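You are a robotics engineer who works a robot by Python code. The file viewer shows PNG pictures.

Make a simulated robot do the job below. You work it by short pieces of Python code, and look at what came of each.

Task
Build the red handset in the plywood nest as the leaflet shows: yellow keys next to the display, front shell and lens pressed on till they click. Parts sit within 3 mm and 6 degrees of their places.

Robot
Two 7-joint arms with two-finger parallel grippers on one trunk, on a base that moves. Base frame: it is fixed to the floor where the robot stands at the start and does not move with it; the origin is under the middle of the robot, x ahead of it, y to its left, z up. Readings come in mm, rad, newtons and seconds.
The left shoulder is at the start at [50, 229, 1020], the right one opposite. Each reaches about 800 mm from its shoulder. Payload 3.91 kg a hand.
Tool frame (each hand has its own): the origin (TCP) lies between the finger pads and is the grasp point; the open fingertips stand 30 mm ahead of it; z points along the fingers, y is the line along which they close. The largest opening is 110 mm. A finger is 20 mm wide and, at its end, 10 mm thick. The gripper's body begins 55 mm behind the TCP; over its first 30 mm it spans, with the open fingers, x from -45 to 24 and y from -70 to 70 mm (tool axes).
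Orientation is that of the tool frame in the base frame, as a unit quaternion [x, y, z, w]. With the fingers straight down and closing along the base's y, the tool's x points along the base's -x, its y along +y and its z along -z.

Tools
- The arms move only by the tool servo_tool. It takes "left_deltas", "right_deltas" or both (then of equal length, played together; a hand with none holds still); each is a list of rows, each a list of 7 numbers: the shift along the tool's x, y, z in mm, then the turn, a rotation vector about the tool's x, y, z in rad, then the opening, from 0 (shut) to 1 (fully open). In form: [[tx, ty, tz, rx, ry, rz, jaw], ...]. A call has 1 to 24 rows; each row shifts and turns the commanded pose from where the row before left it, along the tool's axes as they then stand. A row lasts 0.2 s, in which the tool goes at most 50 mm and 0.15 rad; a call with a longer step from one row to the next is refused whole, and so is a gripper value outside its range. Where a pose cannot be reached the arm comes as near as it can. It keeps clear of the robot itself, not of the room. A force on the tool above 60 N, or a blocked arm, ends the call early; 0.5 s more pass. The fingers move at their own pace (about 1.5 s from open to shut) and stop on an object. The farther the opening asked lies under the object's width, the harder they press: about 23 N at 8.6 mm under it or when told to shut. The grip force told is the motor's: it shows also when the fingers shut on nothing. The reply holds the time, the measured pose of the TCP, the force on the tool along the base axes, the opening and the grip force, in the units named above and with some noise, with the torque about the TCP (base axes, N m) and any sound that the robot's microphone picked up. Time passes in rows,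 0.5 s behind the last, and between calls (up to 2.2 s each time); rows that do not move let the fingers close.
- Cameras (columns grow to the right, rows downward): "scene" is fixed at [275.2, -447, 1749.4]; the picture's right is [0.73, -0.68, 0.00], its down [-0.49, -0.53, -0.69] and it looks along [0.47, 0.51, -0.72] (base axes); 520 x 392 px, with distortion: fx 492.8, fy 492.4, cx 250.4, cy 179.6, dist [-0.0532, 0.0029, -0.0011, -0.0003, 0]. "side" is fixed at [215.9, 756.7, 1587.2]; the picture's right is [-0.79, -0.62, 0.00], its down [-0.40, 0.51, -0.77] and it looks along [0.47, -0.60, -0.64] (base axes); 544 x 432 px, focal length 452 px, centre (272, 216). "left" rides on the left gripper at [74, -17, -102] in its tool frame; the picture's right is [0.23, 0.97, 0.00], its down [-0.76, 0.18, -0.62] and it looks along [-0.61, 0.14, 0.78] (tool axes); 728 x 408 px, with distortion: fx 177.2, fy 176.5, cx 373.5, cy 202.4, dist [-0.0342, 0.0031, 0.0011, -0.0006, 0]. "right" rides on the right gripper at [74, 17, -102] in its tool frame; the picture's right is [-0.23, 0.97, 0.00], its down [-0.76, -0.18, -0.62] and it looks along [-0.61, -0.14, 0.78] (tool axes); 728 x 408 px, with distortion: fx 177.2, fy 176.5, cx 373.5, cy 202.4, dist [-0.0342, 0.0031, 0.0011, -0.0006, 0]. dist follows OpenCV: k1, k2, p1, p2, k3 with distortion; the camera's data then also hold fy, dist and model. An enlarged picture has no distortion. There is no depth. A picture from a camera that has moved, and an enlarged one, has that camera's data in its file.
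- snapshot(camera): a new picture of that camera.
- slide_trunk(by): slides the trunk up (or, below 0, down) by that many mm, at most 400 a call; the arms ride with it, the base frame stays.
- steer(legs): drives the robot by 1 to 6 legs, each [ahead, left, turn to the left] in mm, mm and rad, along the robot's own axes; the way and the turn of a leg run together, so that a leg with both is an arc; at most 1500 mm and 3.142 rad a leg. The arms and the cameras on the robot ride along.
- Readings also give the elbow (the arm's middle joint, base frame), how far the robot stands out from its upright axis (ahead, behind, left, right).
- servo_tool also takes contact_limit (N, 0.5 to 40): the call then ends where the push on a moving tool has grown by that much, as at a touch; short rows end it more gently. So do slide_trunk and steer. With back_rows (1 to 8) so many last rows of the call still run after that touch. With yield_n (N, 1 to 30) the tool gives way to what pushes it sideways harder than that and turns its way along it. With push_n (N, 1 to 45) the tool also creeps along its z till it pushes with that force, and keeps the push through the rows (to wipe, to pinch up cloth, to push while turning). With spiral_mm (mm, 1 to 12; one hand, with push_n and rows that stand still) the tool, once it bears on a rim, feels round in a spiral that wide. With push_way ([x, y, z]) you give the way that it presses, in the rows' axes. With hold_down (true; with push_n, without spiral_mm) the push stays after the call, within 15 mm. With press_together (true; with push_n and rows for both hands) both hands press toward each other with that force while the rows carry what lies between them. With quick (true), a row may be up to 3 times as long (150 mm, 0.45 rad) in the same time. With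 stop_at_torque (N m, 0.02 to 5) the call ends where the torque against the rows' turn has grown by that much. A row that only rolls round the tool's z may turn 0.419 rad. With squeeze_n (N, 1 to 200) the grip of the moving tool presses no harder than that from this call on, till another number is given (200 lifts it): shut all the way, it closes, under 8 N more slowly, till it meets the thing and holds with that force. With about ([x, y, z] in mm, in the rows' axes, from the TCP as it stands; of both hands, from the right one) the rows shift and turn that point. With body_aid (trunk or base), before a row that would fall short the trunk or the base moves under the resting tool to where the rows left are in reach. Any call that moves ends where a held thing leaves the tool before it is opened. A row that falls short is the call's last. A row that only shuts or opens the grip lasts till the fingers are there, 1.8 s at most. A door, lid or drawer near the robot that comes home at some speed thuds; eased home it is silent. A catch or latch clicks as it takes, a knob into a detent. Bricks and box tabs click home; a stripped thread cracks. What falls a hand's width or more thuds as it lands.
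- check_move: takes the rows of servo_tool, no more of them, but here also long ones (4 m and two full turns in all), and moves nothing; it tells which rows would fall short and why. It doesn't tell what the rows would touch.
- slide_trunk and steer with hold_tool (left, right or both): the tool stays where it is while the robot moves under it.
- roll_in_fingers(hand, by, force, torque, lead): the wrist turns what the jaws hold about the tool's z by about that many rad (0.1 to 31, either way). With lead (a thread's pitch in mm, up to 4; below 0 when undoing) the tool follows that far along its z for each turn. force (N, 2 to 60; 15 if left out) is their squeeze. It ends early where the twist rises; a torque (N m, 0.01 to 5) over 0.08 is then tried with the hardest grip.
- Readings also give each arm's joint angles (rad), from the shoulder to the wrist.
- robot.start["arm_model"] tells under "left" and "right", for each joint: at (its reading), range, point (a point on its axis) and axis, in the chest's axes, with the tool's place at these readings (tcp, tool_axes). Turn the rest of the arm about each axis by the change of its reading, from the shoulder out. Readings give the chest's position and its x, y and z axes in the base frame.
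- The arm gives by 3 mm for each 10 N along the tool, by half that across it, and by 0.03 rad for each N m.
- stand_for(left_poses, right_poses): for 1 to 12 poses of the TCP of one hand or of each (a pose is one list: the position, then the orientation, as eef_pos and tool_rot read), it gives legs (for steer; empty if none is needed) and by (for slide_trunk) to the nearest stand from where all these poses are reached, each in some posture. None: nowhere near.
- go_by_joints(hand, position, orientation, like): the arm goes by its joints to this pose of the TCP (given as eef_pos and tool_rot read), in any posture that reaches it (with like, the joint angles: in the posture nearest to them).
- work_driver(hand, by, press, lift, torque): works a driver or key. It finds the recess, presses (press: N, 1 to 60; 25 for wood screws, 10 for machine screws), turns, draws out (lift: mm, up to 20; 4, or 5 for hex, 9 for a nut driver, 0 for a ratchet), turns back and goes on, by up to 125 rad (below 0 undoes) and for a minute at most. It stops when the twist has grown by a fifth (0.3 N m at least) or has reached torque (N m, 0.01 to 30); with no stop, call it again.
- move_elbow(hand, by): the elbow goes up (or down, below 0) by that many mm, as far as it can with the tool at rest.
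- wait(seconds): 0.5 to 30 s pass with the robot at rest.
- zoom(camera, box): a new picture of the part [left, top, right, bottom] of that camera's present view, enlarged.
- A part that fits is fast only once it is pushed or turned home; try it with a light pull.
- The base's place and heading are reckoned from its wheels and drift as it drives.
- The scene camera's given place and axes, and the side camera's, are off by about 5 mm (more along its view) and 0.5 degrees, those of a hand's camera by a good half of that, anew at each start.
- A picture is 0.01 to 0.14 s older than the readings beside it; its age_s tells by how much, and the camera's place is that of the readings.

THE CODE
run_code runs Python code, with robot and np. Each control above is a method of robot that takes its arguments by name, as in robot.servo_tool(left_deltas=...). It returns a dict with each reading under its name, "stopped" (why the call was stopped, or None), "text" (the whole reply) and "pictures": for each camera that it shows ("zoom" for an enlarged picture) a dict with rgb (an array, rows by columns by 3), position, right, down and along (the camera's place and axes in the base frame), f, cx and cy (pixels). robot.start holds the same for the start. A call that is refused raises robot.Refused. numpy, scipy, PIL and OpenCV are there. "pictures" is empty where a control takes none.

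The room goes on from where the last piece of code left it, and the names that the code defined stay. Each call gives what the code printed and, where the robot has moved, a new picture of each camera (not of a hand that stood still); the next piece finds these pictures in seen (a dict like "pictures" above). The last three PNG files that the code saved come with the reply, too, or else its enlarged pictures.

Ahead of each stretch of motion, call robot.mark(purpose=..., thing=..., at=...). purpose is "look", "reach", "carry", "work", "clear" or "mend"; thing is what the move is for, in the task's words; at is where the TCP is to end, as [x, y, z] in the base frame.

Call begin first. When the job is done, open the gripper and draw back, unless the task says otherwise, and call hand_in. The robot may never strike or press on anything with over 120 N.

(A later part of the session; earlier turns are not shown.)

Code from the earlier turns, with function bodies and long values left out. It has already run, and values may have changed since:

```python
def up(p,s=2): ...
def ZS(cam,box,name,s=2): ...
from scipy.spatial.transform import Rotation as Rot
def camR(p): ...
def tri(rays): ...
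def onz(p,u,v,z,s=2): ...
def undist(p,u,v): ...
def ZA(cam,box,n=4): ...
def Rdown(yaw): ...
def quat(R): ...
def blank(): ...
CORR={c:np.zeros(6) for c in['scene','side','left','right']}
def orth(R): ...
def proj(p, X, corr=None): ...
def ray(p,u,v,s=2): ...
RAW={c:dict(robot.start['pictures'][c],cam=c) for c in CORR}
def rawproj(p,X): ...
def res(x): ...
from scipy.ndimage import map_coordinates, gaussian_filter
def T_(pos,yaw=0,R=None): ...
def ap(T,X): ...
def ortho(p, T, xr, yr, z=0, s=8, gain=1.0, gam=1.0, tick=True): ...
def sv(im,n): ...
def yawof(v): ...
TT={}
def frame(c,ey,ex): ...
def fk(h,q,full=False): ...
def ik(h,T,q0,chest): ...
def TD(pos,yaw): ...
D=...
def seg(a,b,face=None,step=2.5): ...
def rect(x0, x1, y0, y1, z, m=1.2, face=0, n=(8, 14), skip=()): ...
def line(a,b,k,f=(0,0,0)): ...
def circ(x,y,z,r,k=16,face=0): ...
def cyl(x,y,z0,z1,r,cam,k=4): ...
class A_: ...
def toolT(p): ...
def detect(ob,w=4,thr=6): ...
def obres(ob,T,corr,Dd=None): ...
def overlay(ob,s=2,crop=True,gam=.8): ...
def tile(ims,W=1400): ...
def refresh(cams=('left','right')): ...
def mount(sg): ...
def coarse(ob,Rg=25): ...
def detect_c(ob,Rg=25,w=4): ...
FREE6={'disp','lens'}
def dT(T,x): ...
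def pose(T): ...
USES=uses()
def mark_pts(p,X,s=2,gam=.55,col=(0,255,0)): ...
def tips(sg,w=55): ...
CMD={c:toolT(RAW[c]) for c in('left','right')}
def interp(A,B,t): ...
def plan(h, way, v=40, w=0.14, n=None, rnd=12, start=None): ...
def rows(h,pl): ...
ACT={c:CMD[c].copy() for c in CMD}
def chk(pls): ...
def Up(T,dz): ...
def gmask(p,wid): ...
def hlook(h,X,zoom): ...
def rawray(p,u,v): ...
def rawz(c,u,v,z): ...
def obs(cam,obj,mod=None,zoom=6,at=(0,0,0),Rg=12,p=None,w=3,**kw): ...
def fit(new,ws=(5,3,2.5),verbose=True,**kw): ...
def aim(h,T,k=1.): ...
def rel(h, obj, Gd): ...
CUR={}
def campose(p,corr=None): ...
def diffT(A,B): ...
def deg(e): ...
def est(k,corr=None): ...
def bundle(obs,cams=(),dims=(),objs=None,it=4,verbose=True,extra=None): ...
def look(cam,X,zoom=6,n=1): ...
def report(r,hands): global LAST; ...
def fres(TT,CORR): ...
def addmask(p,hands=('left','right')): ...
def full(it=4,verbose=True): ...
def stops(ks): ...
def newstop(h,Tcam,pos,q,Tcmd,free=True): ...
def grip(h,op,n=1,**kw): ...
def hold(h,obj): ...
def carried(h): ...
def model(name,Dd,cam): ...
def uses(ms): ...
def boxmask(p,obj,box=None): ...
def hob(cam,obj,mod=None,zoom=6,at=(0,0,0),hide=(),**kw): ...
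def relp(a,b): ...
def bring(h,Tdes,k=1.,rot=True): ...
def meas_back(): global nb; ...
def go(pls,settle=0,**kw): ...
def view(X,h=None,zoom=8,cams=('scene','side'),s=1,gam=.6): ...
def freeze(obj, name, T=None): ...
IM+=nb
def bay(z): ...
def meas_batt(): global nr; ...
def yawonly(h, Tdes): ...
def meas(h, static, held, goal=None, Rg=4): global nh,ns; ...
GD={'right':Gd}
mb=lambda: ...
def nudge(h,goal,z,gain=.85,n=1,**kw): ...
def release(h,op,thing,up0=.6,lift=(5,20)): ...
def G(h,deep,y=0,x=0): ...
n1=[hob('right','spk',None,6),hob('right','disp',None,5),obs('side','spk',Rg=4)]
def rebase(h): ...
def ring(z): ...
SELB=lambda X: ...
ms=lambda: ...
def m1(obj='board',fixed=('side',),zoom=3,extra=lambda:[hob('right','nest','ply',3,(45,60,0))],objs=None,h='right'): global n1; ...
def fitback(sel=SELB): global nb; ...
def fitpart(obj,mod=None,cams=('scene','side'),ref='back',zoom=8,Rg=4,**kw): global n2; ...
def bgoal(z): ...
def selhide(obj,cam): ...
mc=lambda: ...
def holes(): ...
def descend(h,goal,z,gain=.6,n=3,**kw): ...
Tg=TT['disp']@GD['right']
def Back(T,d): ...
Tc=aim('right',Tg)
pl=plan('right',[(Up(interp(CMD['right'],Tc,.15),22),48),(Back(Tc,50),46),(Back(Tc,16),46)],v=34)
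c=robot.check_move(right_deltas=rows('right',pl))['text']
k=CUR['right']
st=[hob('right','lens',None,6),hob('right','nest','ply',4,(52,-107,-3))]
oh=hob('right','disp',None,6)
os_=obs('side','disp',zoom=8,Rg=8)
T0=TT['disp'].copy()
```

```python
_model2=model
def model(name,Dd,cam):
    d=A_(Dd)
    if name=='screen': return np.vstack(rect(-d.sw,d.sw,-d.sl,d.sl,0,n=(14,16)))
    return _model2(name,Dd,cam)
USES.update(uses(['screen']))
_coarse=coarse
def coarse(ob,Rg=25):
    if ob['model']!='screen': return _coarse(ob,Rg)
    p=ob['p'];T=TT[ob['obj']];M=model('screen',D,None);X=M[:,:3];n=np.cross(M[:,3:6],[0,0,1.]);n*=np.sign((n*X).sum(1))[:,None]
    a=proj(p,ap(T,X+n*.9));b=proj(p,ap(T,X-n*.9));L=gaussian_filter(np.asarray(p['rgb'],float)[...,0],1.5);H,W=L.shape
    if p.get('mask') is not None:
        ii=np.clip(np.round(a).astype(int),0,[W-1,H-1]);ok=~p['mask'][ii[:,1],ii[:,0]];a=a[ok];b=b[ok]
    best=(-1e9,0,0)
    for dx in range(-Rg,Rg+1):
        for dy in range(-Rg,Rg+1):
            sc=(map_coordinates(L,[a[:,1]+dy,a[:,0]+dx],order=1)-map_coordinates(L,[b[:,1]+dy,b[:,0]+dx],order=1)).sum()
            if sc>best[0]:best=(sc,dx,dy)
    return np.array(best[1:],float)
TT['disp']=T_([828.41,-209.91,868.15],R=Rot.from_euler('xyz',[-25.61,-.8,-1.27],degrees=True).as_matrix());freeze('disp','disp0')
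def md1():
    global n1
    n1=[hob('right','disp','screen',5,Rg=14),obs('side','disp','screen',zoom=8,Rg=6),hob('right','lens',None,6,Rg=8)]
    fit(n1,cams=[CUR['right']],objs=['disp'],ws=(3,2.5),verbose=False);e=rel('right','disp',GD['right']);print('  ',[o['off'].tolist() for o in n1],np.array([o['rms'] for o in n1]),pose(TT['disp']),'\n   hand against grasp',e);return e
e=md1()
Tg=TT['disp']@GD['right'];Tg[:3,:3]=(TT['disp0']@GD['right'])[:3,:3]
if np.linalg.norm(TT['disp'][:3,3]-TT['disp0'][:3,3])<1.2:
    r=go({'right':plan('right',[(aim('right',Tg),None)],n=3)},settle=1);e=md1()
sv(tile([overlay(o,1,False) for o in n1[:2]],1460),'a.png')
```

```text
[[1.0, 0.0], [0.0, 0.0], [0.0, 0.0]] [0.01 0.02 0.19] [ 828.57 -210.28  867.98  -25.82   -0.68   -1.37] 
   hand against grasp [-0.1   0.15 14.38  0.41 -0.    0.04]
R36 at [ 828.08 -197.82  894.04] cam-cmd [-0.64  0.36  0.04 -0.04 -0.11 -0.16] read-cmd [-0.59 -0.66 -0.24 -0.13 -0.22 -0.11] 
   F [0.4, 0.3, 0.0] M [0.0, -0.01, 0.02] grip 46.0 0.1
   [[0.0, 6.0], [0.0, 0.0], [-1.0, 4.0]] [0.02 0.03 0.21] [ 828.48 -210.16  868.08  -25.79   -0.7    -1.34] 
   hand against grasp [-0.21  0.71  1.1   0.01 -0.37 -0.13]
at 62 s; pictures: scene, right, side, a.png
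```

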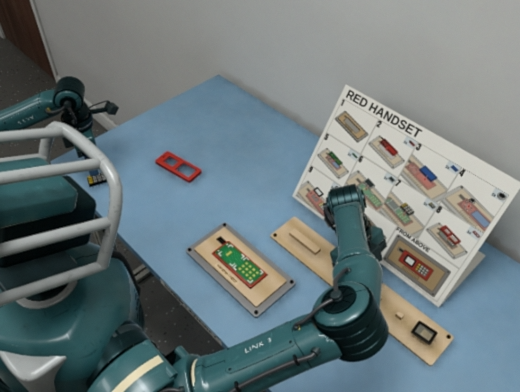

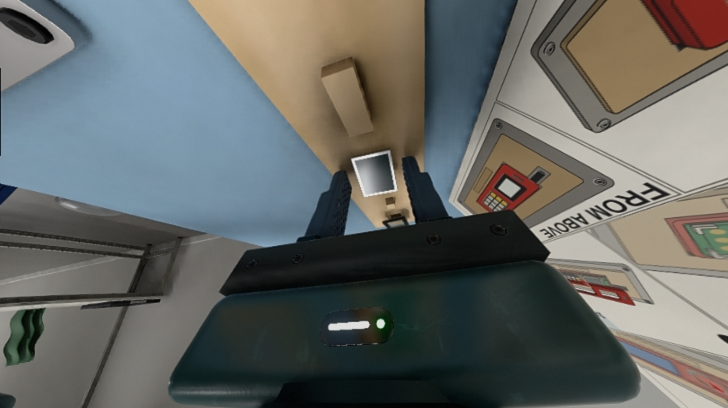

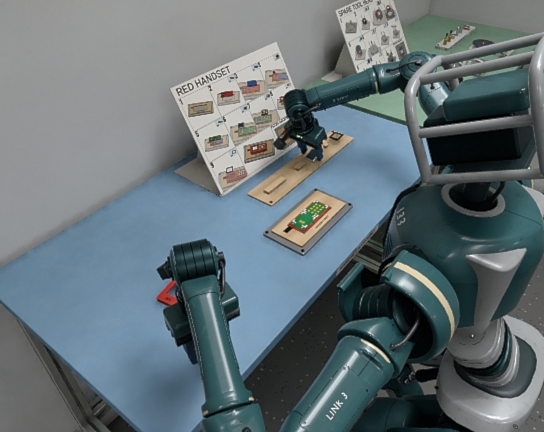

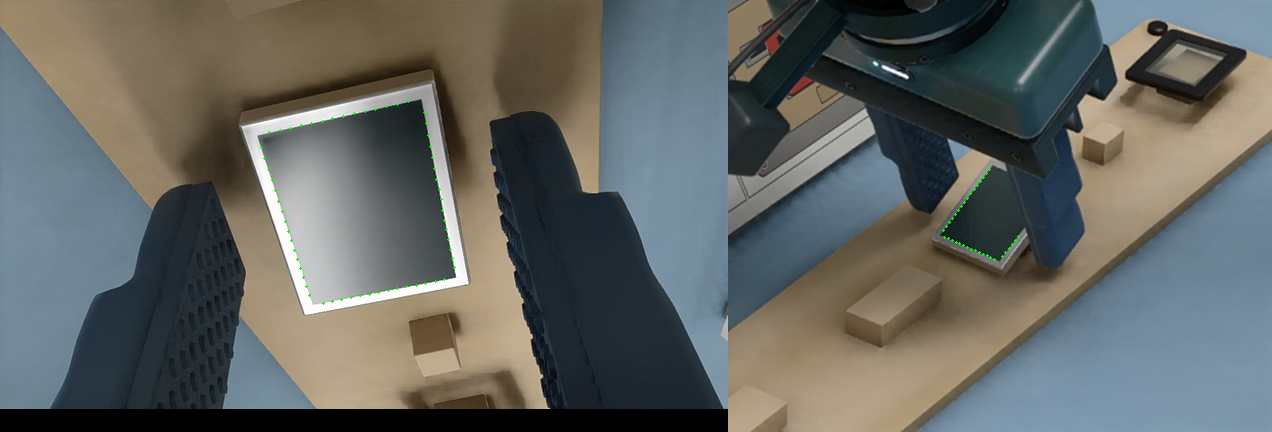

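```python
A=CMD['right']@T_([-.4,0,.8])
r=go({'right':[(A,39/110),(A,0)]});e=md1()
if 29<LAST['right_grip_width']<33:
    FREE6.discard('board');TT['board']=T_(TT['board'][:3,3],pose(TT['board'])[5]);fitpart('board',zoom=6)
    hold('right','disp');rebase('right')
    def dgoal(z): return TT['board']@T_([0,(D['dy1']+D['dy2'])/2,z])
    Tp=bring('right',dgoal(13));Tp[0,3]+=.9
    robot.mark(purpose='carry',thing='display',at=Up(Tp,-8)[:3,3].tolist())
    r=go({'right':plan('right',[(Up(Back(CMD['right'],14),20),None),(Up(Tp,22),None),(Tp,None)],v=30)},settle=1)
    md=lambda:meas('right',[lambda:hob('right','nest','ply',2.2,(0,60,0),['disp']),lambda:hob('right','nest','nest',4,(10,75,0),['disp'],sel=lambda X:(X[:,1]>66)&(X[:,2]>-1)),lambda:hob('right','board',None,3,(0,15,0),['disp'])],[lambda:hob('right','disp','screen',5,Rg=8),lambda:obs('side','disp','screen',zoom=8,Rg=4),lambda:obs('scene','disp','screen',zoom=8,Rg=4)],dgoal(0))
    e=md();sv(tile([overlay(o,1,False) for o in[ns[2]]+nh],1460),'a.png')
```

```text
R37 at [ 828.27 -198.94  894.17] cam-cmd [-0.48 -0.79  1.45 -0.08 -0.16 -0.11] read-cmd [ 0.02 -1.15 -0.29 -0.13 -0.22 -0.11] 
   F [-0.2, -0.2, -0.1] M [0.03, 0.02, 0.0] grip 31.0 23.5
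   [[1.0, 5.0], [0.0, 0.0], [-1.0, 4.0]] [0.01 0.03 0.2 ] [ 828.43 -210.01  868.32  -25.83   -0.26   -1.45] 
   hand against grasp [-0.14 -0.65  0.41  0.08 -0.85 -0.15]
board in back [-0.    0.08  1.95  0.    0.    0.12] [0.06 0.09]
R38 at [678.14  46.93 906.95] cam-cmd [-0.36 -1.17 -0.43 -0.04  0.08 -0.34] read-cmd [-0.43 -0.3  -1.93 -0.06  0.09 -0.34] 
   F [0.7, 0.0, 0.1] M [-0.01, 0.02, 0.02] grip 31.0 22.8
  off [[-2.0, -1.0], [-5.0, -2.0], [-2.0, 0.0], [-2.0, -2.0], [0.0, 1.0], [-1.0, 0.0]] rms [0.18 0.26 0.07 0.04 0.05 0.04] n [55, 14, 123, 53, 26, 23]
  est-cmd [ 0.43 -0.9  -1.56  0.01  0.14 -0.43] in hand [-0.17 -0.73  0.31  0.04 -0.88 -0.17]
  against goal [ 1.18 -0.78 11.54  0.12  0.36 -0.34]
at 66 s; pictures: scene, right, side, a.png
```

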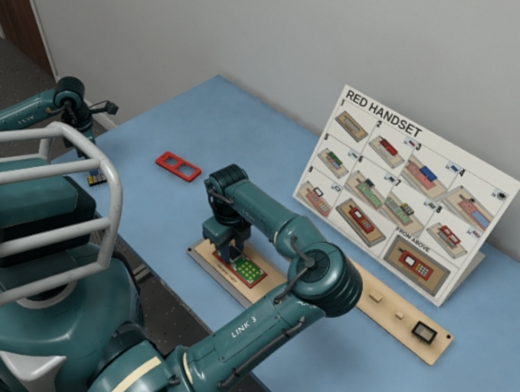

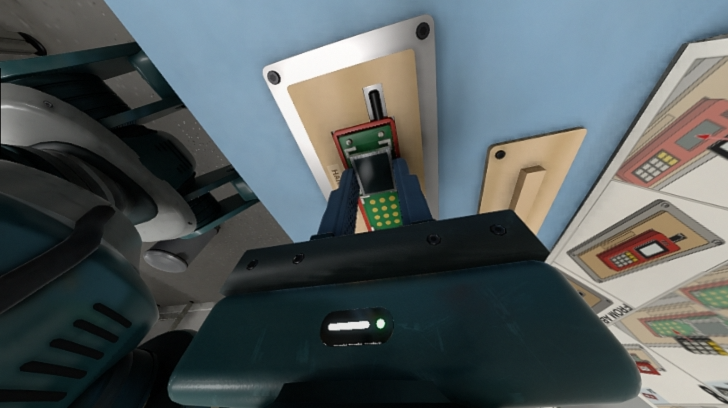

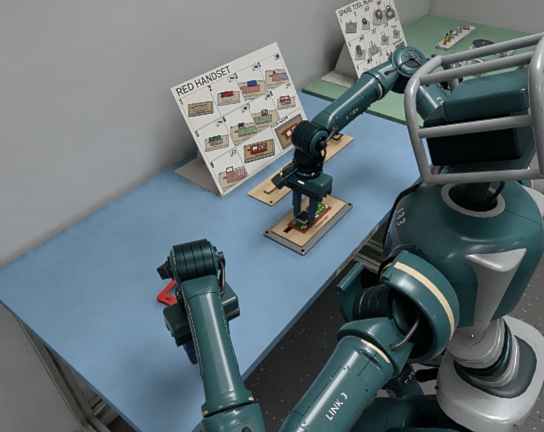

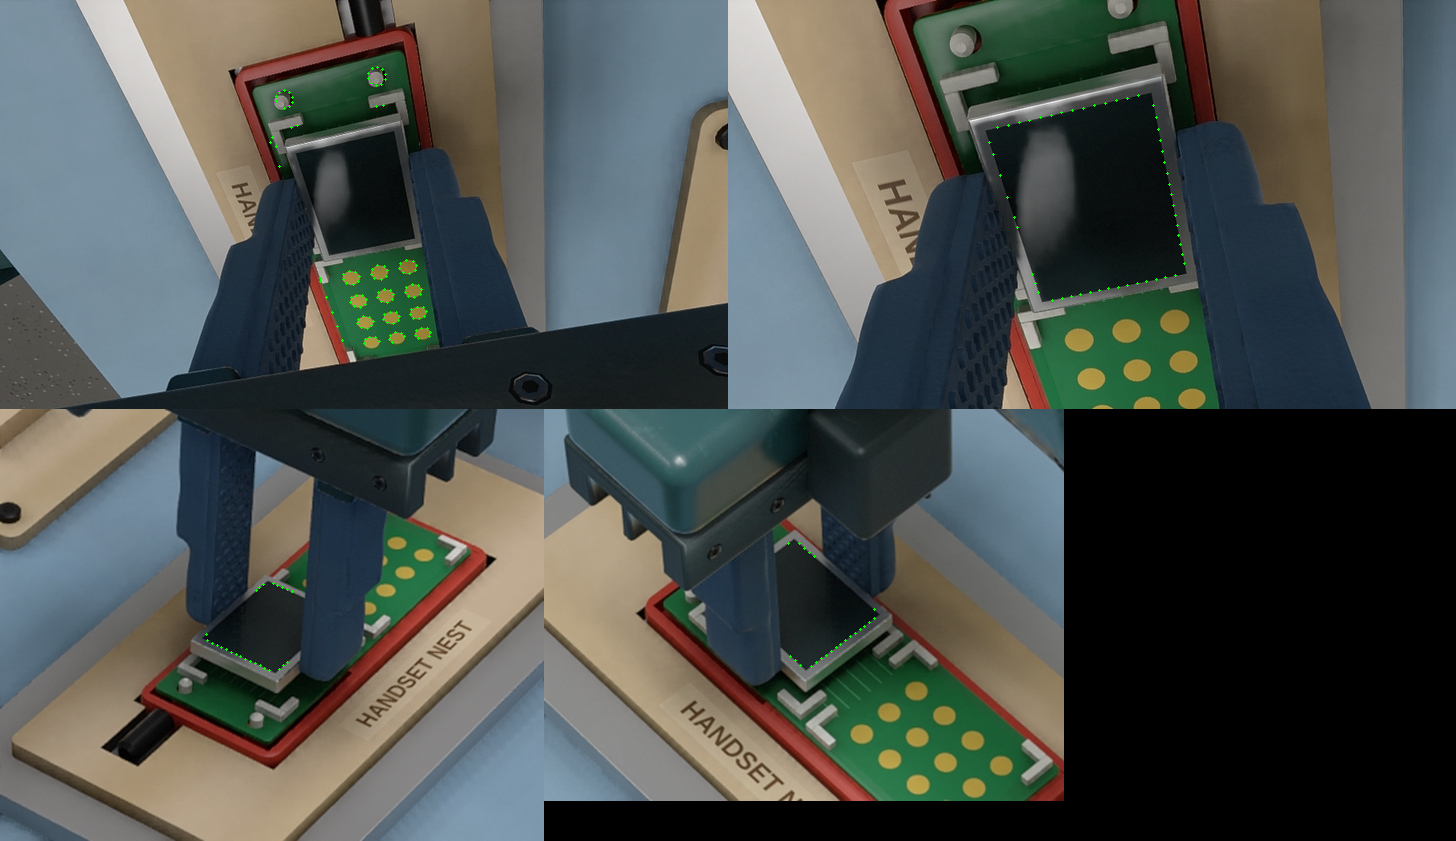

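```python
r=nudge('right',dgoal(0),8.7,.7,n=2,settle=1);e=md()
if max(abs(e[:2]))<.6:
    r=descend('right',dgoal(0),3.9,.6,4,contact_limit=3);e=md()
sv(tile([overlay(o,1,False) for o in nh],1800),'a.png')
```

```text
R39 at [678.1   47.33 904.2 ] cam-cmd [ 0.89 -1.59 -1.78  0.1   0.01 -0.04] read-cmd [ 1.5  -0.43 -0.39  0.18  0.01 -0.1 ] 
   F [-0.1, -0.4, 0.5] M [-0.01, 0.0, 0.03] grip 31.0 22.7
  off [[0.0, -1.0], [-2.0, -3.0], [0.0, -1.0], [-2.0, -2.0], [0.0, 0.0], [0.0, 0.0]] rms [0.17 0.14 0.07 0.03 0.03 0.03] n [55, 14, 113, 53, 26, 23]
  est-cmd [ 0.63 -0.97 -1.    0.15  0.05 -0.17] in hand [-0.19 -0.71  0.34  0.06 -0.91 -0.17]
  against goal [ 0.59 -0.27  9.23  0.24  0.3   0.16]
R40 at [676.81  47.58 899.98] cam-cmd [-0.89 -1.14  1.21  0.05  0.03  0.13] read-cmd [-0.44 -0.49 -1.16  0.1  -0.07 -0.  ] 
   F [-1.0, 0.0, 2.7] M [-0.07, -0.04, -0.01] grip 31.0 22.8
  off [[-1.0, -2.0], [-3.0, -4.0], [-1.0, -1.0], [-2.0, -2.0], [1.0, 0.0], [-1.0, 0.0]] rms [0.19 0.04 0.2  0.06 0.08 0.02] n [52, 14, 99, 52, 26, 23]
  est-cmd [-0.13 -1.04  0.27  0.16  0.02 -0.  ] in hand [-0.13 -0.65  0.24 -0.09 -0.85 -0.11]
  against goal [-0.53 -0.15  5.28  0.4   0.2   0.18]
at 68 s; pictures: scene, right, side, a.png
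```

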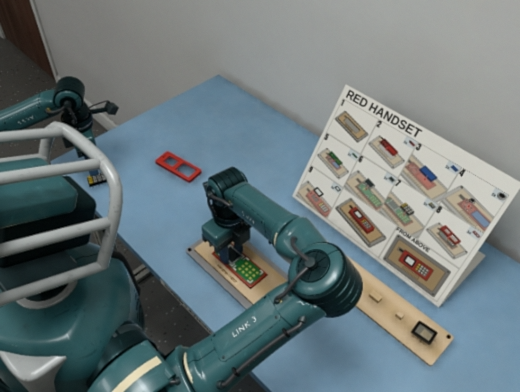

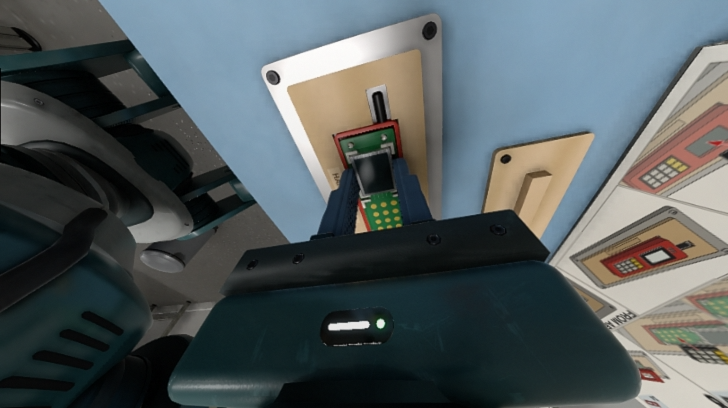

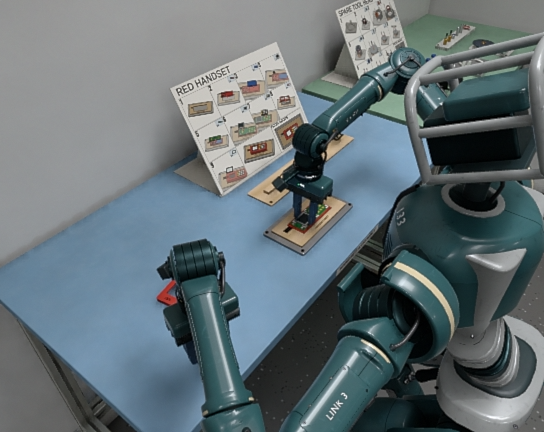

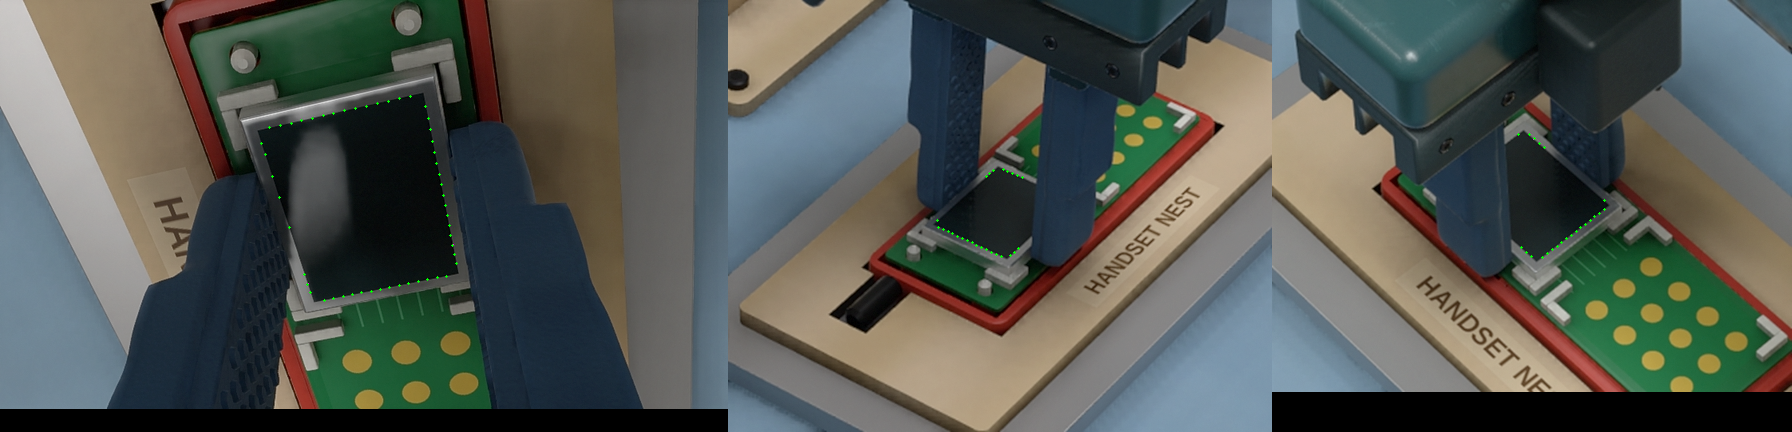

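```python
r=release('right',38,'display',1.0,(5,20))
GD['right']=G('right',3.6,0);Tg=T_(TT['lens'][:3,3],pose(TT['lens'])[5])@GD['right'];rebase('right');Tc=aim('right',Tg)
robot.mark(purpose='reach',thing='lens',at=Tg[:3,3].tolist())
r=go({'right':plan('right',[(Up(interp(CMD['right'],Tc,.12),18),42),(Up(Tc,40),48),(Up(Tc,18),48)],v=38)},settle=1)
TT['disp']=dgoal(5.1);fitpart('disp','screen',ref='board')
SELC=lambda X:(X[:,1]<0)|(X[:,1]>56)
fitpart('board',zoom=6,sel=SELC);print(relp('disp','board'))
sv(tile(view(TT['back'][:3,3],None,7),1460),'a.png')
refresh(['left']);L=LAST;newstop('left',toolT(RAW['left']),L['left_eef_pos'],L['left_tool_rot'],CMD['left']);ACT['left']=est(CUR['left']);RAW['left']['stop']=CUR['left']
ok_=hob('left','key',None,5,Rg=16);print(ok_['off']);fit([ok_],cams=[CUR['left']],objs=[]);sv(overlay(ok_,2,True,.5),'b.png')
```

```text
R41 at [676.85  47.96 919.59] cam-cmd [ 0.19 -0.81 -1.19 -0.06 -0.09  0.02] read-cmd [-1.34  0.71 -1.56  0.1  -0.07 -0.  ] 
   F [0.4, 0.5, 1.0] M [0.01, 0.02, -0.01] grip 37.8 0.1
R42 at [ 830.15 -344.52  915.32] cam-cmd [-0.93 -1.72 -0.06  0.07 -0.   -0.27] read-cmd [-0.24 -0.28 -0.1   0.1  -0.16 -0.41] 
   F [-0.4, -0.2, 0.3] M [-0.01, 0.01, 0.0] grip 48.1 0.1
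disp in board [-0.65 24.92  5.03  0.04  0.01  0.2 ] [0.01 0.02]
board in back [-0.4   0.1   1.95  0.    0.    0.23] [0.06 0.08]
[-0.2  24.9   5.03  0.04  0.01  0.09]
[-6.  2.]
L43 [ 0.36 -1.29  0.42 -0.03 -0.04 -0.01] sd [0.13 0.1  0.22 0.07 0.07 0.07]
rms [0.04]
at 72 s; pictures: scene, right, side, a.png, b.png
```

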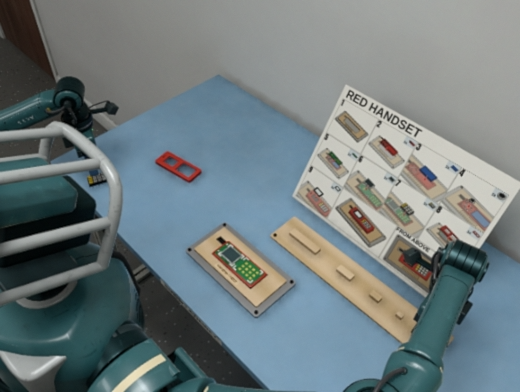

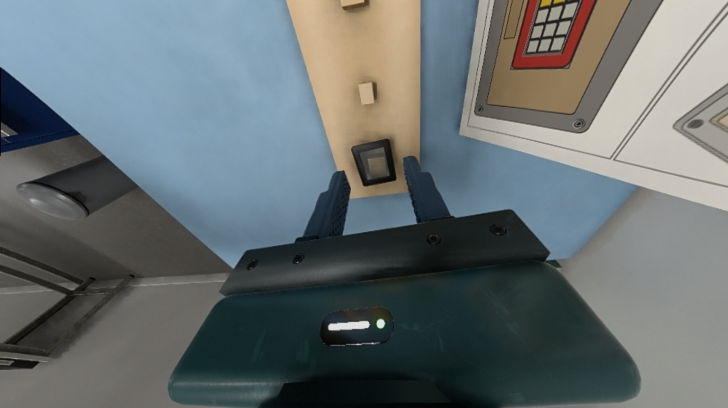

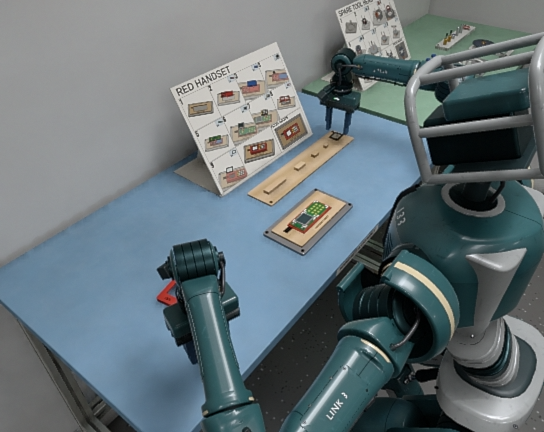

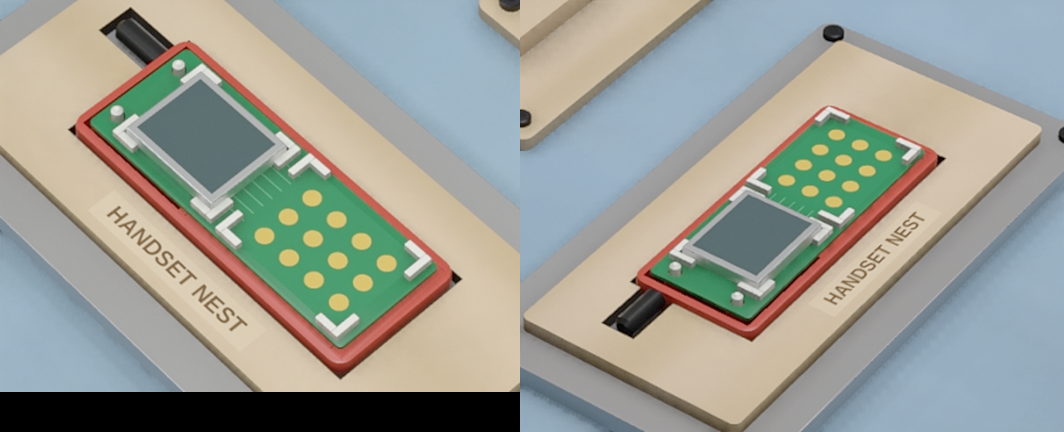

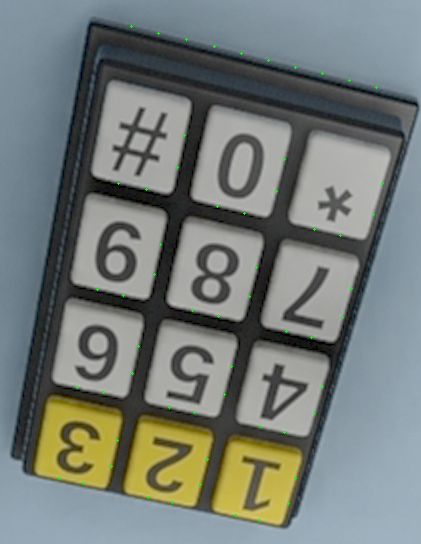

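```python
D.update(qW=16.7,qL=23.7,qh=10.2)
ko=[o for o in IM if o['obj']=='key']+[ok_]
for o in ko: detect(o,3)
fit(ko,cams=[CUR['left']],dims=['qW','qL','qh','qw','ql','qx','qy'],ws=(3,2.5));print({k:round(D[k],2) for k in D if k[0]=='q'})
GD['left']=G('left',6.8,0);Tg=TT['key']@GD['left'];rebase('left')
robot.mark(purpose='reach',thing='keypad',at=Tg[:3,3].tolist())
r=go({'left':plan('left',[(aim('left',Tg),46)],v=15)},settle=1)
def mk1(objs=[]):
    global n1
    n1=[hob('left','key',None,5,Rg=14)]
    fit(n1,cams=[] if objs else [CUR['left']],objs=objs,ws=(3,2.5),verbose=False);e=rel('left','key',GD['left']);print('  ',[o['off'].tolist() for o in n1],np.array([o['rms'] for o in n1]),pose(TT['key']),'\n   hand against grasp',e);return e
e=mk1();freeze('key','key0')
if abs(e[2])<1.3 and max(abs(e[:2]))<3:
    r=grip('left',0);e=mk1(['key'])
sv(tile([overlay(n1[0],1,False,.5)]+[overlay(o,2,True,.5) for o in ko[:2]],1460),'a.png')
```

```text
L43 [ 0.13 -1.29 -0.16 -0.02 -0.   -0.01] sd [0.14 0.1  0.26 0.07 0.07 0.07]
key [587.93 467.77 859.14   0.     0.    70.85] sd [0.04 0.03 0.13 0.08] rms [0.06 0.02 0.04 0.02]
{'qx': 9.97, 'qy': 10.96, 'qw': 3.99, 'ql': 4.43, 'qW': 16.78, 'qL': 23.75, 'qh': 10.08, 'qb': 1.5}
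L44 at [587.64 468.77 883.69] cam-cmd [-1.33  2.06 -0.16 -0.41  0.12  0.1 ] read-cmd [ 0.17  1.93  0.26 -0.33  0.13  0.09] 
   F [-0.3, 0.4, 0.3] M [-0.03, -0.01, 0.01] grip 46.4 0.1
   [[-7.0, -3.0]] [0.03] [587.93 467.77 859.14   0.     0.    70.85] 
   hand against grasp [-0.54  1.12 -0.43 -0.03  0.16  0.04]
L45 at [587.12 468.65 884.54] cam-cmd [-2.09  1.5   1.15 -0.2   0.1   0.04] read-cmd [-1.13  2.03  0.66 -0.35  0.02  0.09] 
   F [0.3, -0.2, 0.0] M [0.01, -0.01, 0.01] grip 29.9 23.2
  >> None ['left_mean force: [-0.11, 0.04, 0.17]', 'right_mean force: [-0.36, -0.01, -0.05]']
   [[-3.0, -1.0]] [0.02] [588.46 468.27 859.7    0.     0.    71.02] 
   hand against grasp [-0.08  1.39  0.35 -0.07  0.04 -0.16]
at 74 s; pictures: scene, left, side, a.png
```

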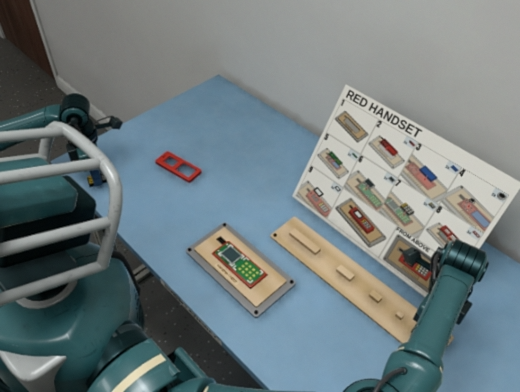

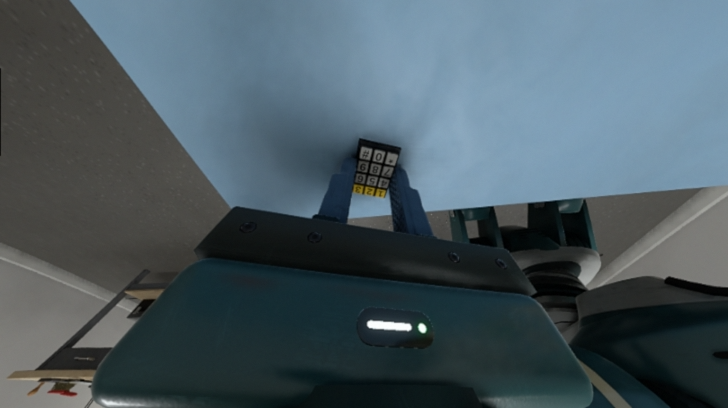

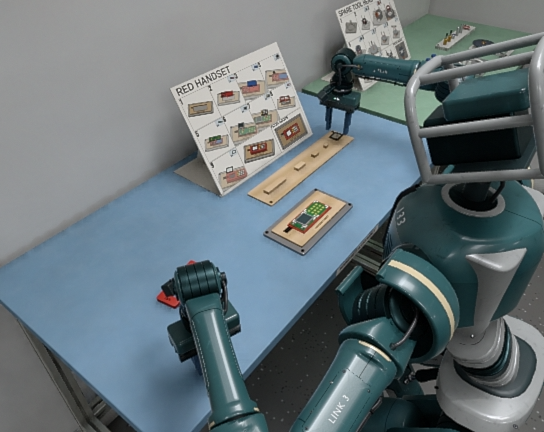

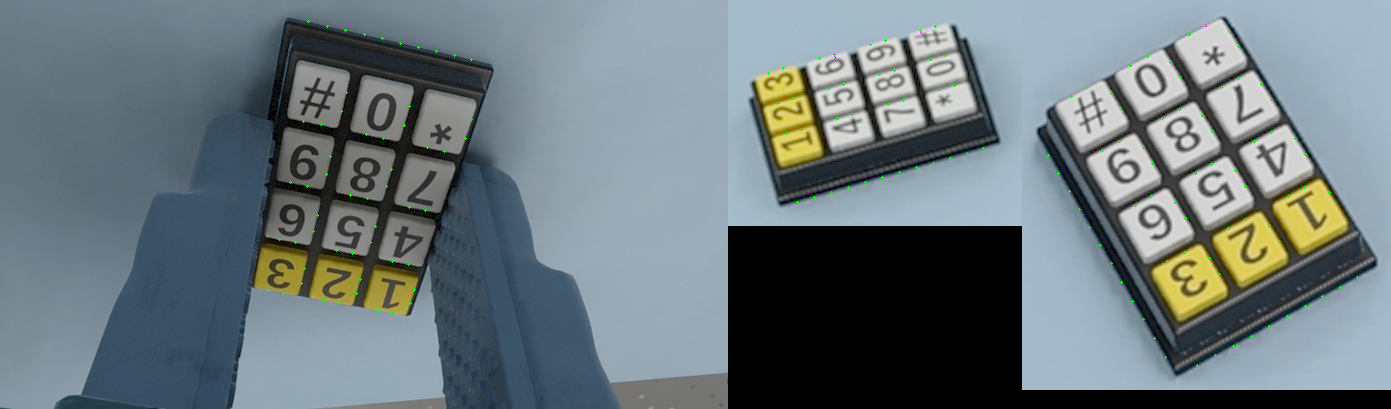

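```python
hold('left','key');FREE6.add('key');rebase('left')
def kgoal(z): return TT['board']@T_([0,(D['ey1']+D['ey2'])/2,z])
Tp=bring('left',kgoal(18.5));Tp[0,3]-=2
robot.mark(purpose='carry',thing='keypad',at=Up(Tp,-8.5)[:3,3].tolist())
A=Up(CMD['left'],50);A[:2,3]+=[5,-15]
r=go({'left':plan('left',[(A,None),(Up(Tp,30),None),(Tp,None)],v=38)},settle=1)
SELN=lambda X:(X[:,1]<-20)
mk=lambda:meas('left',[lambda:hob('left','nest','ply',2.2,(0,-65,0),['key']),lambda:hob('left','disp','screen',5,(0,0,0),['key'],Rg=14)],[lambda:hob('left','key',None,5,Rg=6),lambda:obs('side','key',zoom=8,Rg=4),lambda:obs('scene','key',zoom=8,Rg=4)],kgoal(0))
e=mk();sv(tile([overlay(o,1,False) for o in[ns[0]]+nh],1460),'a.png')
```

```text
L46 at [675.06  -2.83 912.02] cam-cmd [-1.53  1.14 -0.04 -0.36  0.14 -0.04] read-cmd [-2.05  1.75  2.13 -0.29  0.1   0.01] 
   F [0.1, -0.2, -0.3] M [0.03, -0.04, -0.01] grip 29.9 22.8
  off [[-1.0, 4.0], [-2.0, 7.0], [0.0, 0.0], [0.0, 1.0], [-1.0, 0.0]] rms [0.09 0.01 0.03 0.1  0.05] n [66, 16, 47, 31, 32]
  est-cmd [-0.83 -0.23  1.23 -0.35  0.08 -0.05] in hand [-0.    1.29  0.52 -0.09  0.1  -0.22]
  against goal [-2.89 -0.1  19.57 -0.05 -0.04 -0.05]
at 78 s; pictures: scene, left, side, a.png
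```

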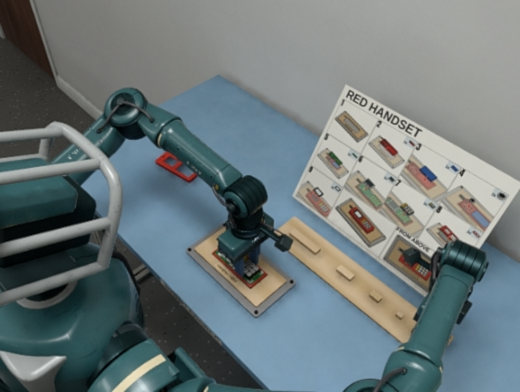

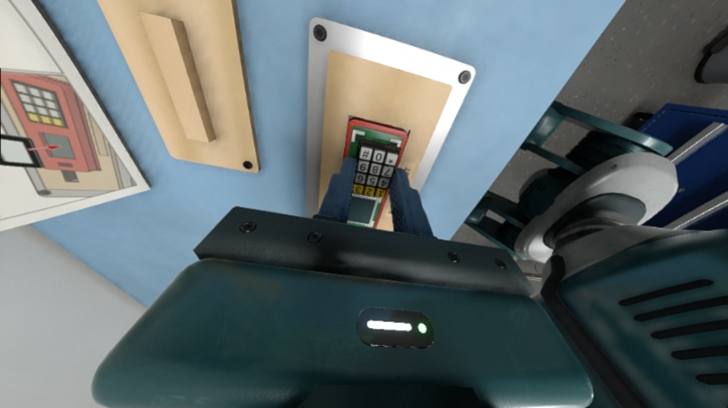

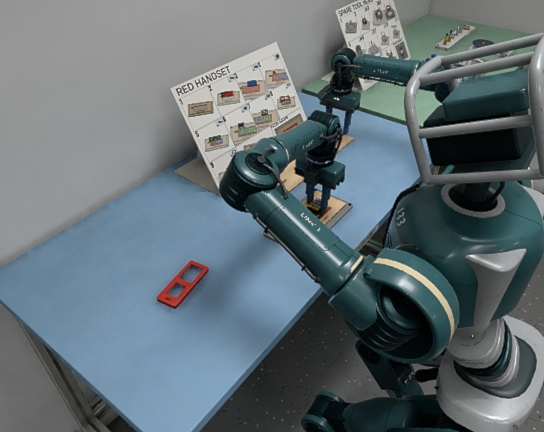

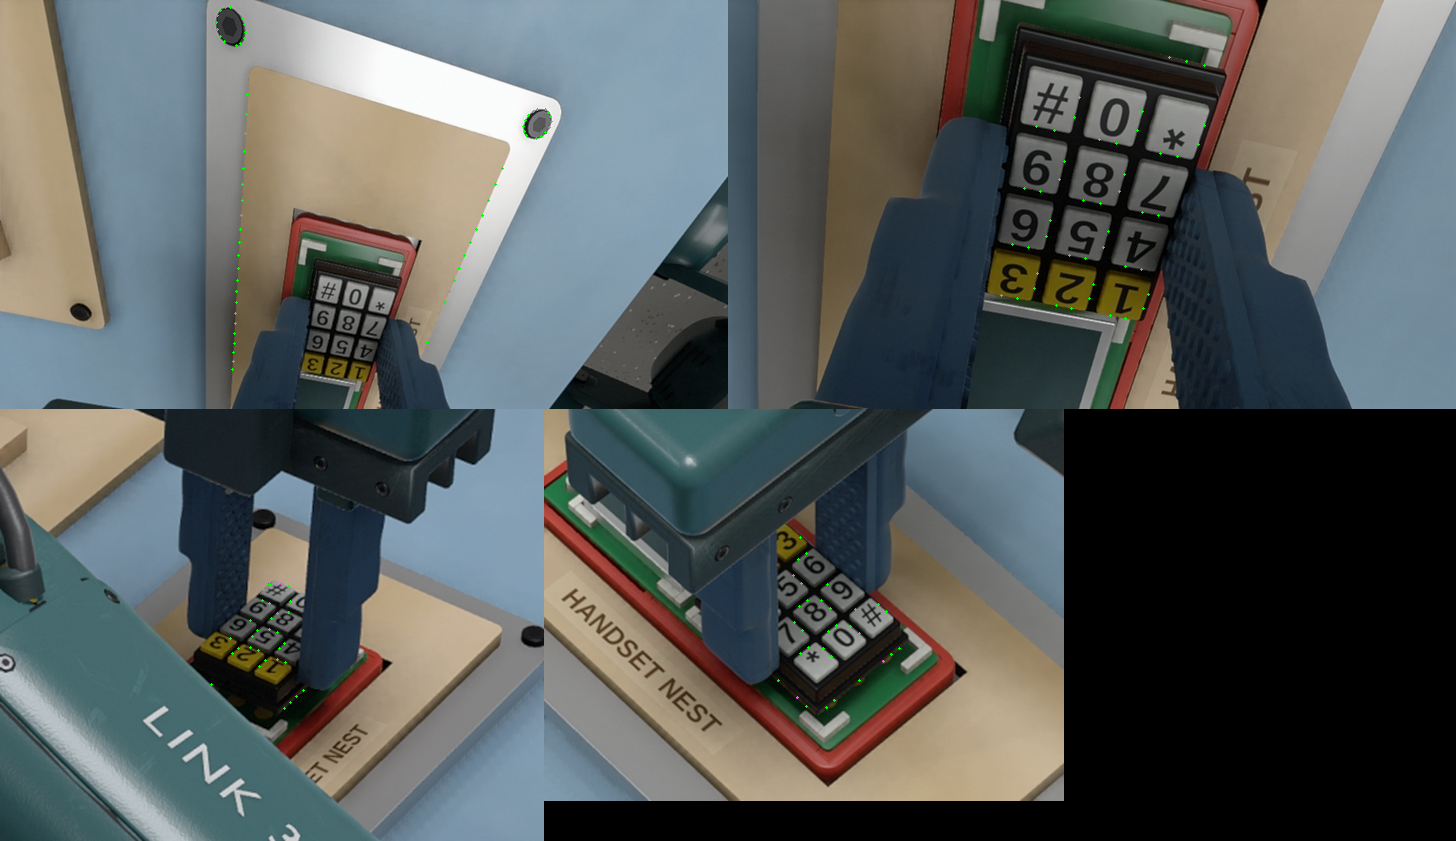

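```python
r=nudge('left',kgoal(0),14,.85,n=2,settle=1);e=mk()
if max(abs(e[:2]))<.6:
    r=descend('left',kgoal(0),9.0,.5,4,contact_limit=3);e=mk()
sv(tile([overlay(o,1,False) for o in nh],1800),'a.png')
```

```text
L47 at [677.49  -2.78 905.86] cam-cmd [-1.76  1.26  0.12 -0.39  0.22 -0.06] read-cmd [-1.91  1.33  0.8  -0.29  0.1  -0.03] 
   F [0.2, -0.2, -0.5] M [0.0, 0.03, -0.01] grip 29.9 23.0
  off [[-1.0, 3.0], [-1.0, 3.0], [0.0, 0.0], [0.0, 1.0], [0.0, 0.0]] rms [0.11 0.02 0.06 0.13 0.07] n [61, 26, 51, 30, 27]
  est-cmd [-0.81 -0.08  0.57 -0.33  0.17 -0.03] in hand [-0.03  1.2   0.56  0.1   0.09 -0.32]
  against goal [-0.43  0.14 13.3  -0.22  0.06  0.1 ]
L48 at [679.45  -3.44 902.46] cam-cmd [ 0.74  0.02  1.42 -0.28  0.08  0.02] read-cmd [ 2.57  0.2   1.3  -0.29  0.1   0.02] 
   F [0.7, -0.9, 2.2] M [0.03, 0.01, 0.01] grip 29.9 22.8
  off [[0.0, 4.0], [-5.0, 0.0], [0.0, 0.0], [3.0, -2.0], [-1.0, 0.0]] rms [0.13 0.1  0.06 0.13 0.04] n [58, 14, 52, 31, 34]
  est-cmd [ 1.27 -0.83  1.98 -0.15  0.08  0.06] in hand [-0.03  1.21  0.84 -0.2  -0.04 -0.25]
  against goal [ 1.85 -0.52 10.12  0.26  0.09  0.08]
at 80 s; pictures: scene, left, side, a.png
```

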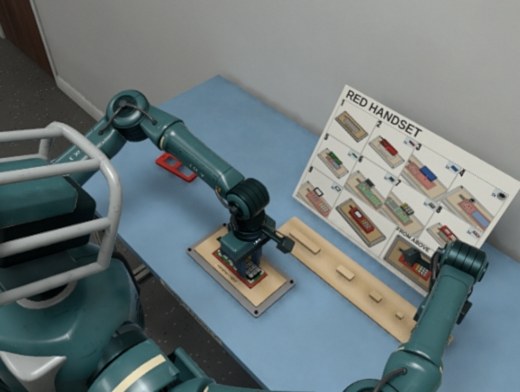

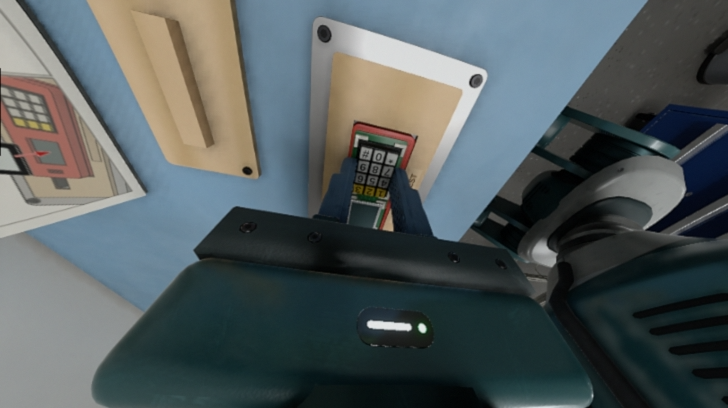

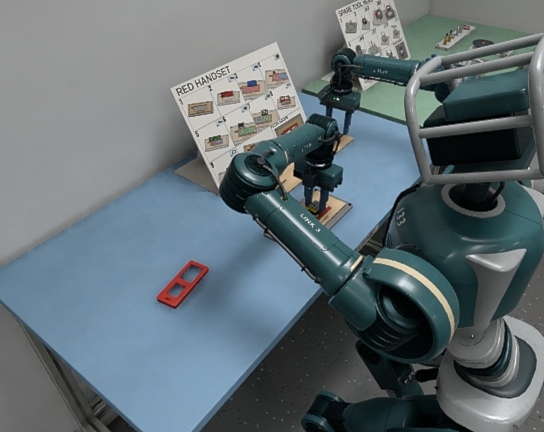

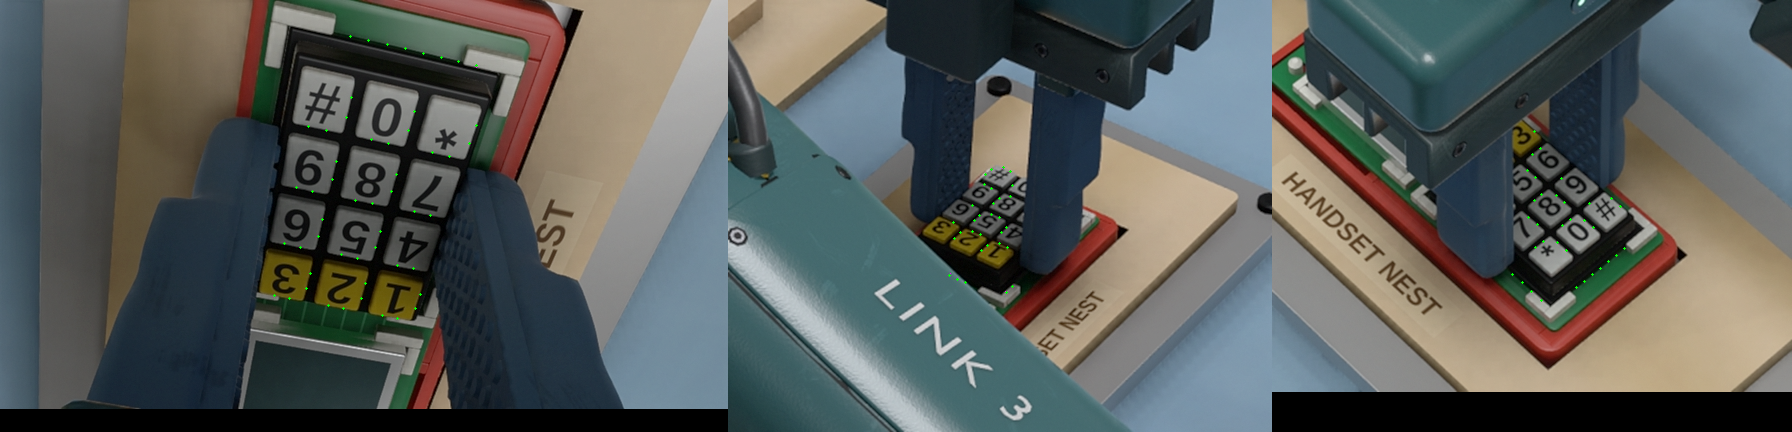

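```python
_model3=model
def model(name,Dd,cam):
    d=A_(Dd)
    if name=='bedge': return np.vstack(rect(-d.cw,d.cw,d.cy2,d.cy1,0,m=3,face=-1,n=(12,40))+rect(-d.cw,d.cw,d.cy2,d.cy1,-1.9,m=3,face=1,n=(12,40)))
    if name=='rim': return np.vstack(rect(-d.bw,d.bw,-d.bl,d.bl,-.3,m=6,face=-1,n=(12,36))+rect(-d.bw,d.bw,-d.bl,d.bl,-.3,m=6,face=0,n=(1,1)))
    return _model3(name,Dd,cam)
USES.update(uses(['bedge','rim']))
pL=look('left',ap(TT['back'],[0,-35,0]),3.6);pS=look('scene',ap(TT['back'],[0,-10,0]),7)
sv(tile([ortho(pL,TT['nest'],(-29,29),(-67,20),z=z,s=8,gam=.6) for z in(2.9,4.85)]+[ortho(pS,TT['nest'],(-29,29),(-67,20),z=z,s=8,gam=.6) for z in(2.9,4.85)],1400),'a.png')
def mboard():
    global n3
    TT['board']=TT['board']@T_([0,52,0])@T_([0,0,0],0)@T_([0,-52,0])
    n3=[hob('left','board','bedge',3.6,(0,-35,0),['key'],Rg=8),hob('left','board','brk',3.6,(0,-35,0),['key'],Rg=8),hob('scene','board','bedge',7,(0,-10,0),['key','disp'],Rg=3),hob('scene','board','brk',7,(0,-10,0),['key','disp'],Rg=3)]
    fit(n3,ws=(5,3,2.5),verbose=False);print('board in back',relp('board','back'),'in nest',relp('board','nest'),'key in board',relp('key','board'),np.array([o['rms'] for o in n3]),[len(o['idx']) for o in n3])
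TT['board']=TT['board']@T_([0,52,0])@T_([0,0,0],.8)@T_([0,-52,0]);mboard()
sv(tile([overlay(o,1,False) for o in n3[::2]],1460),'b.png')
```

```text
board in back [0.79 0.38 1.99 0.   0.   0.85] in nest [1.59 0.83 4.86 0.   0.   0.89] key in board [  0.35 -28.72  10.08   0.26   0.09  -0.54] [0.11 0.23 0.58 0.  ] [25, 6, 22, 0]
at 80 s; pictures: a.png, b.png
```

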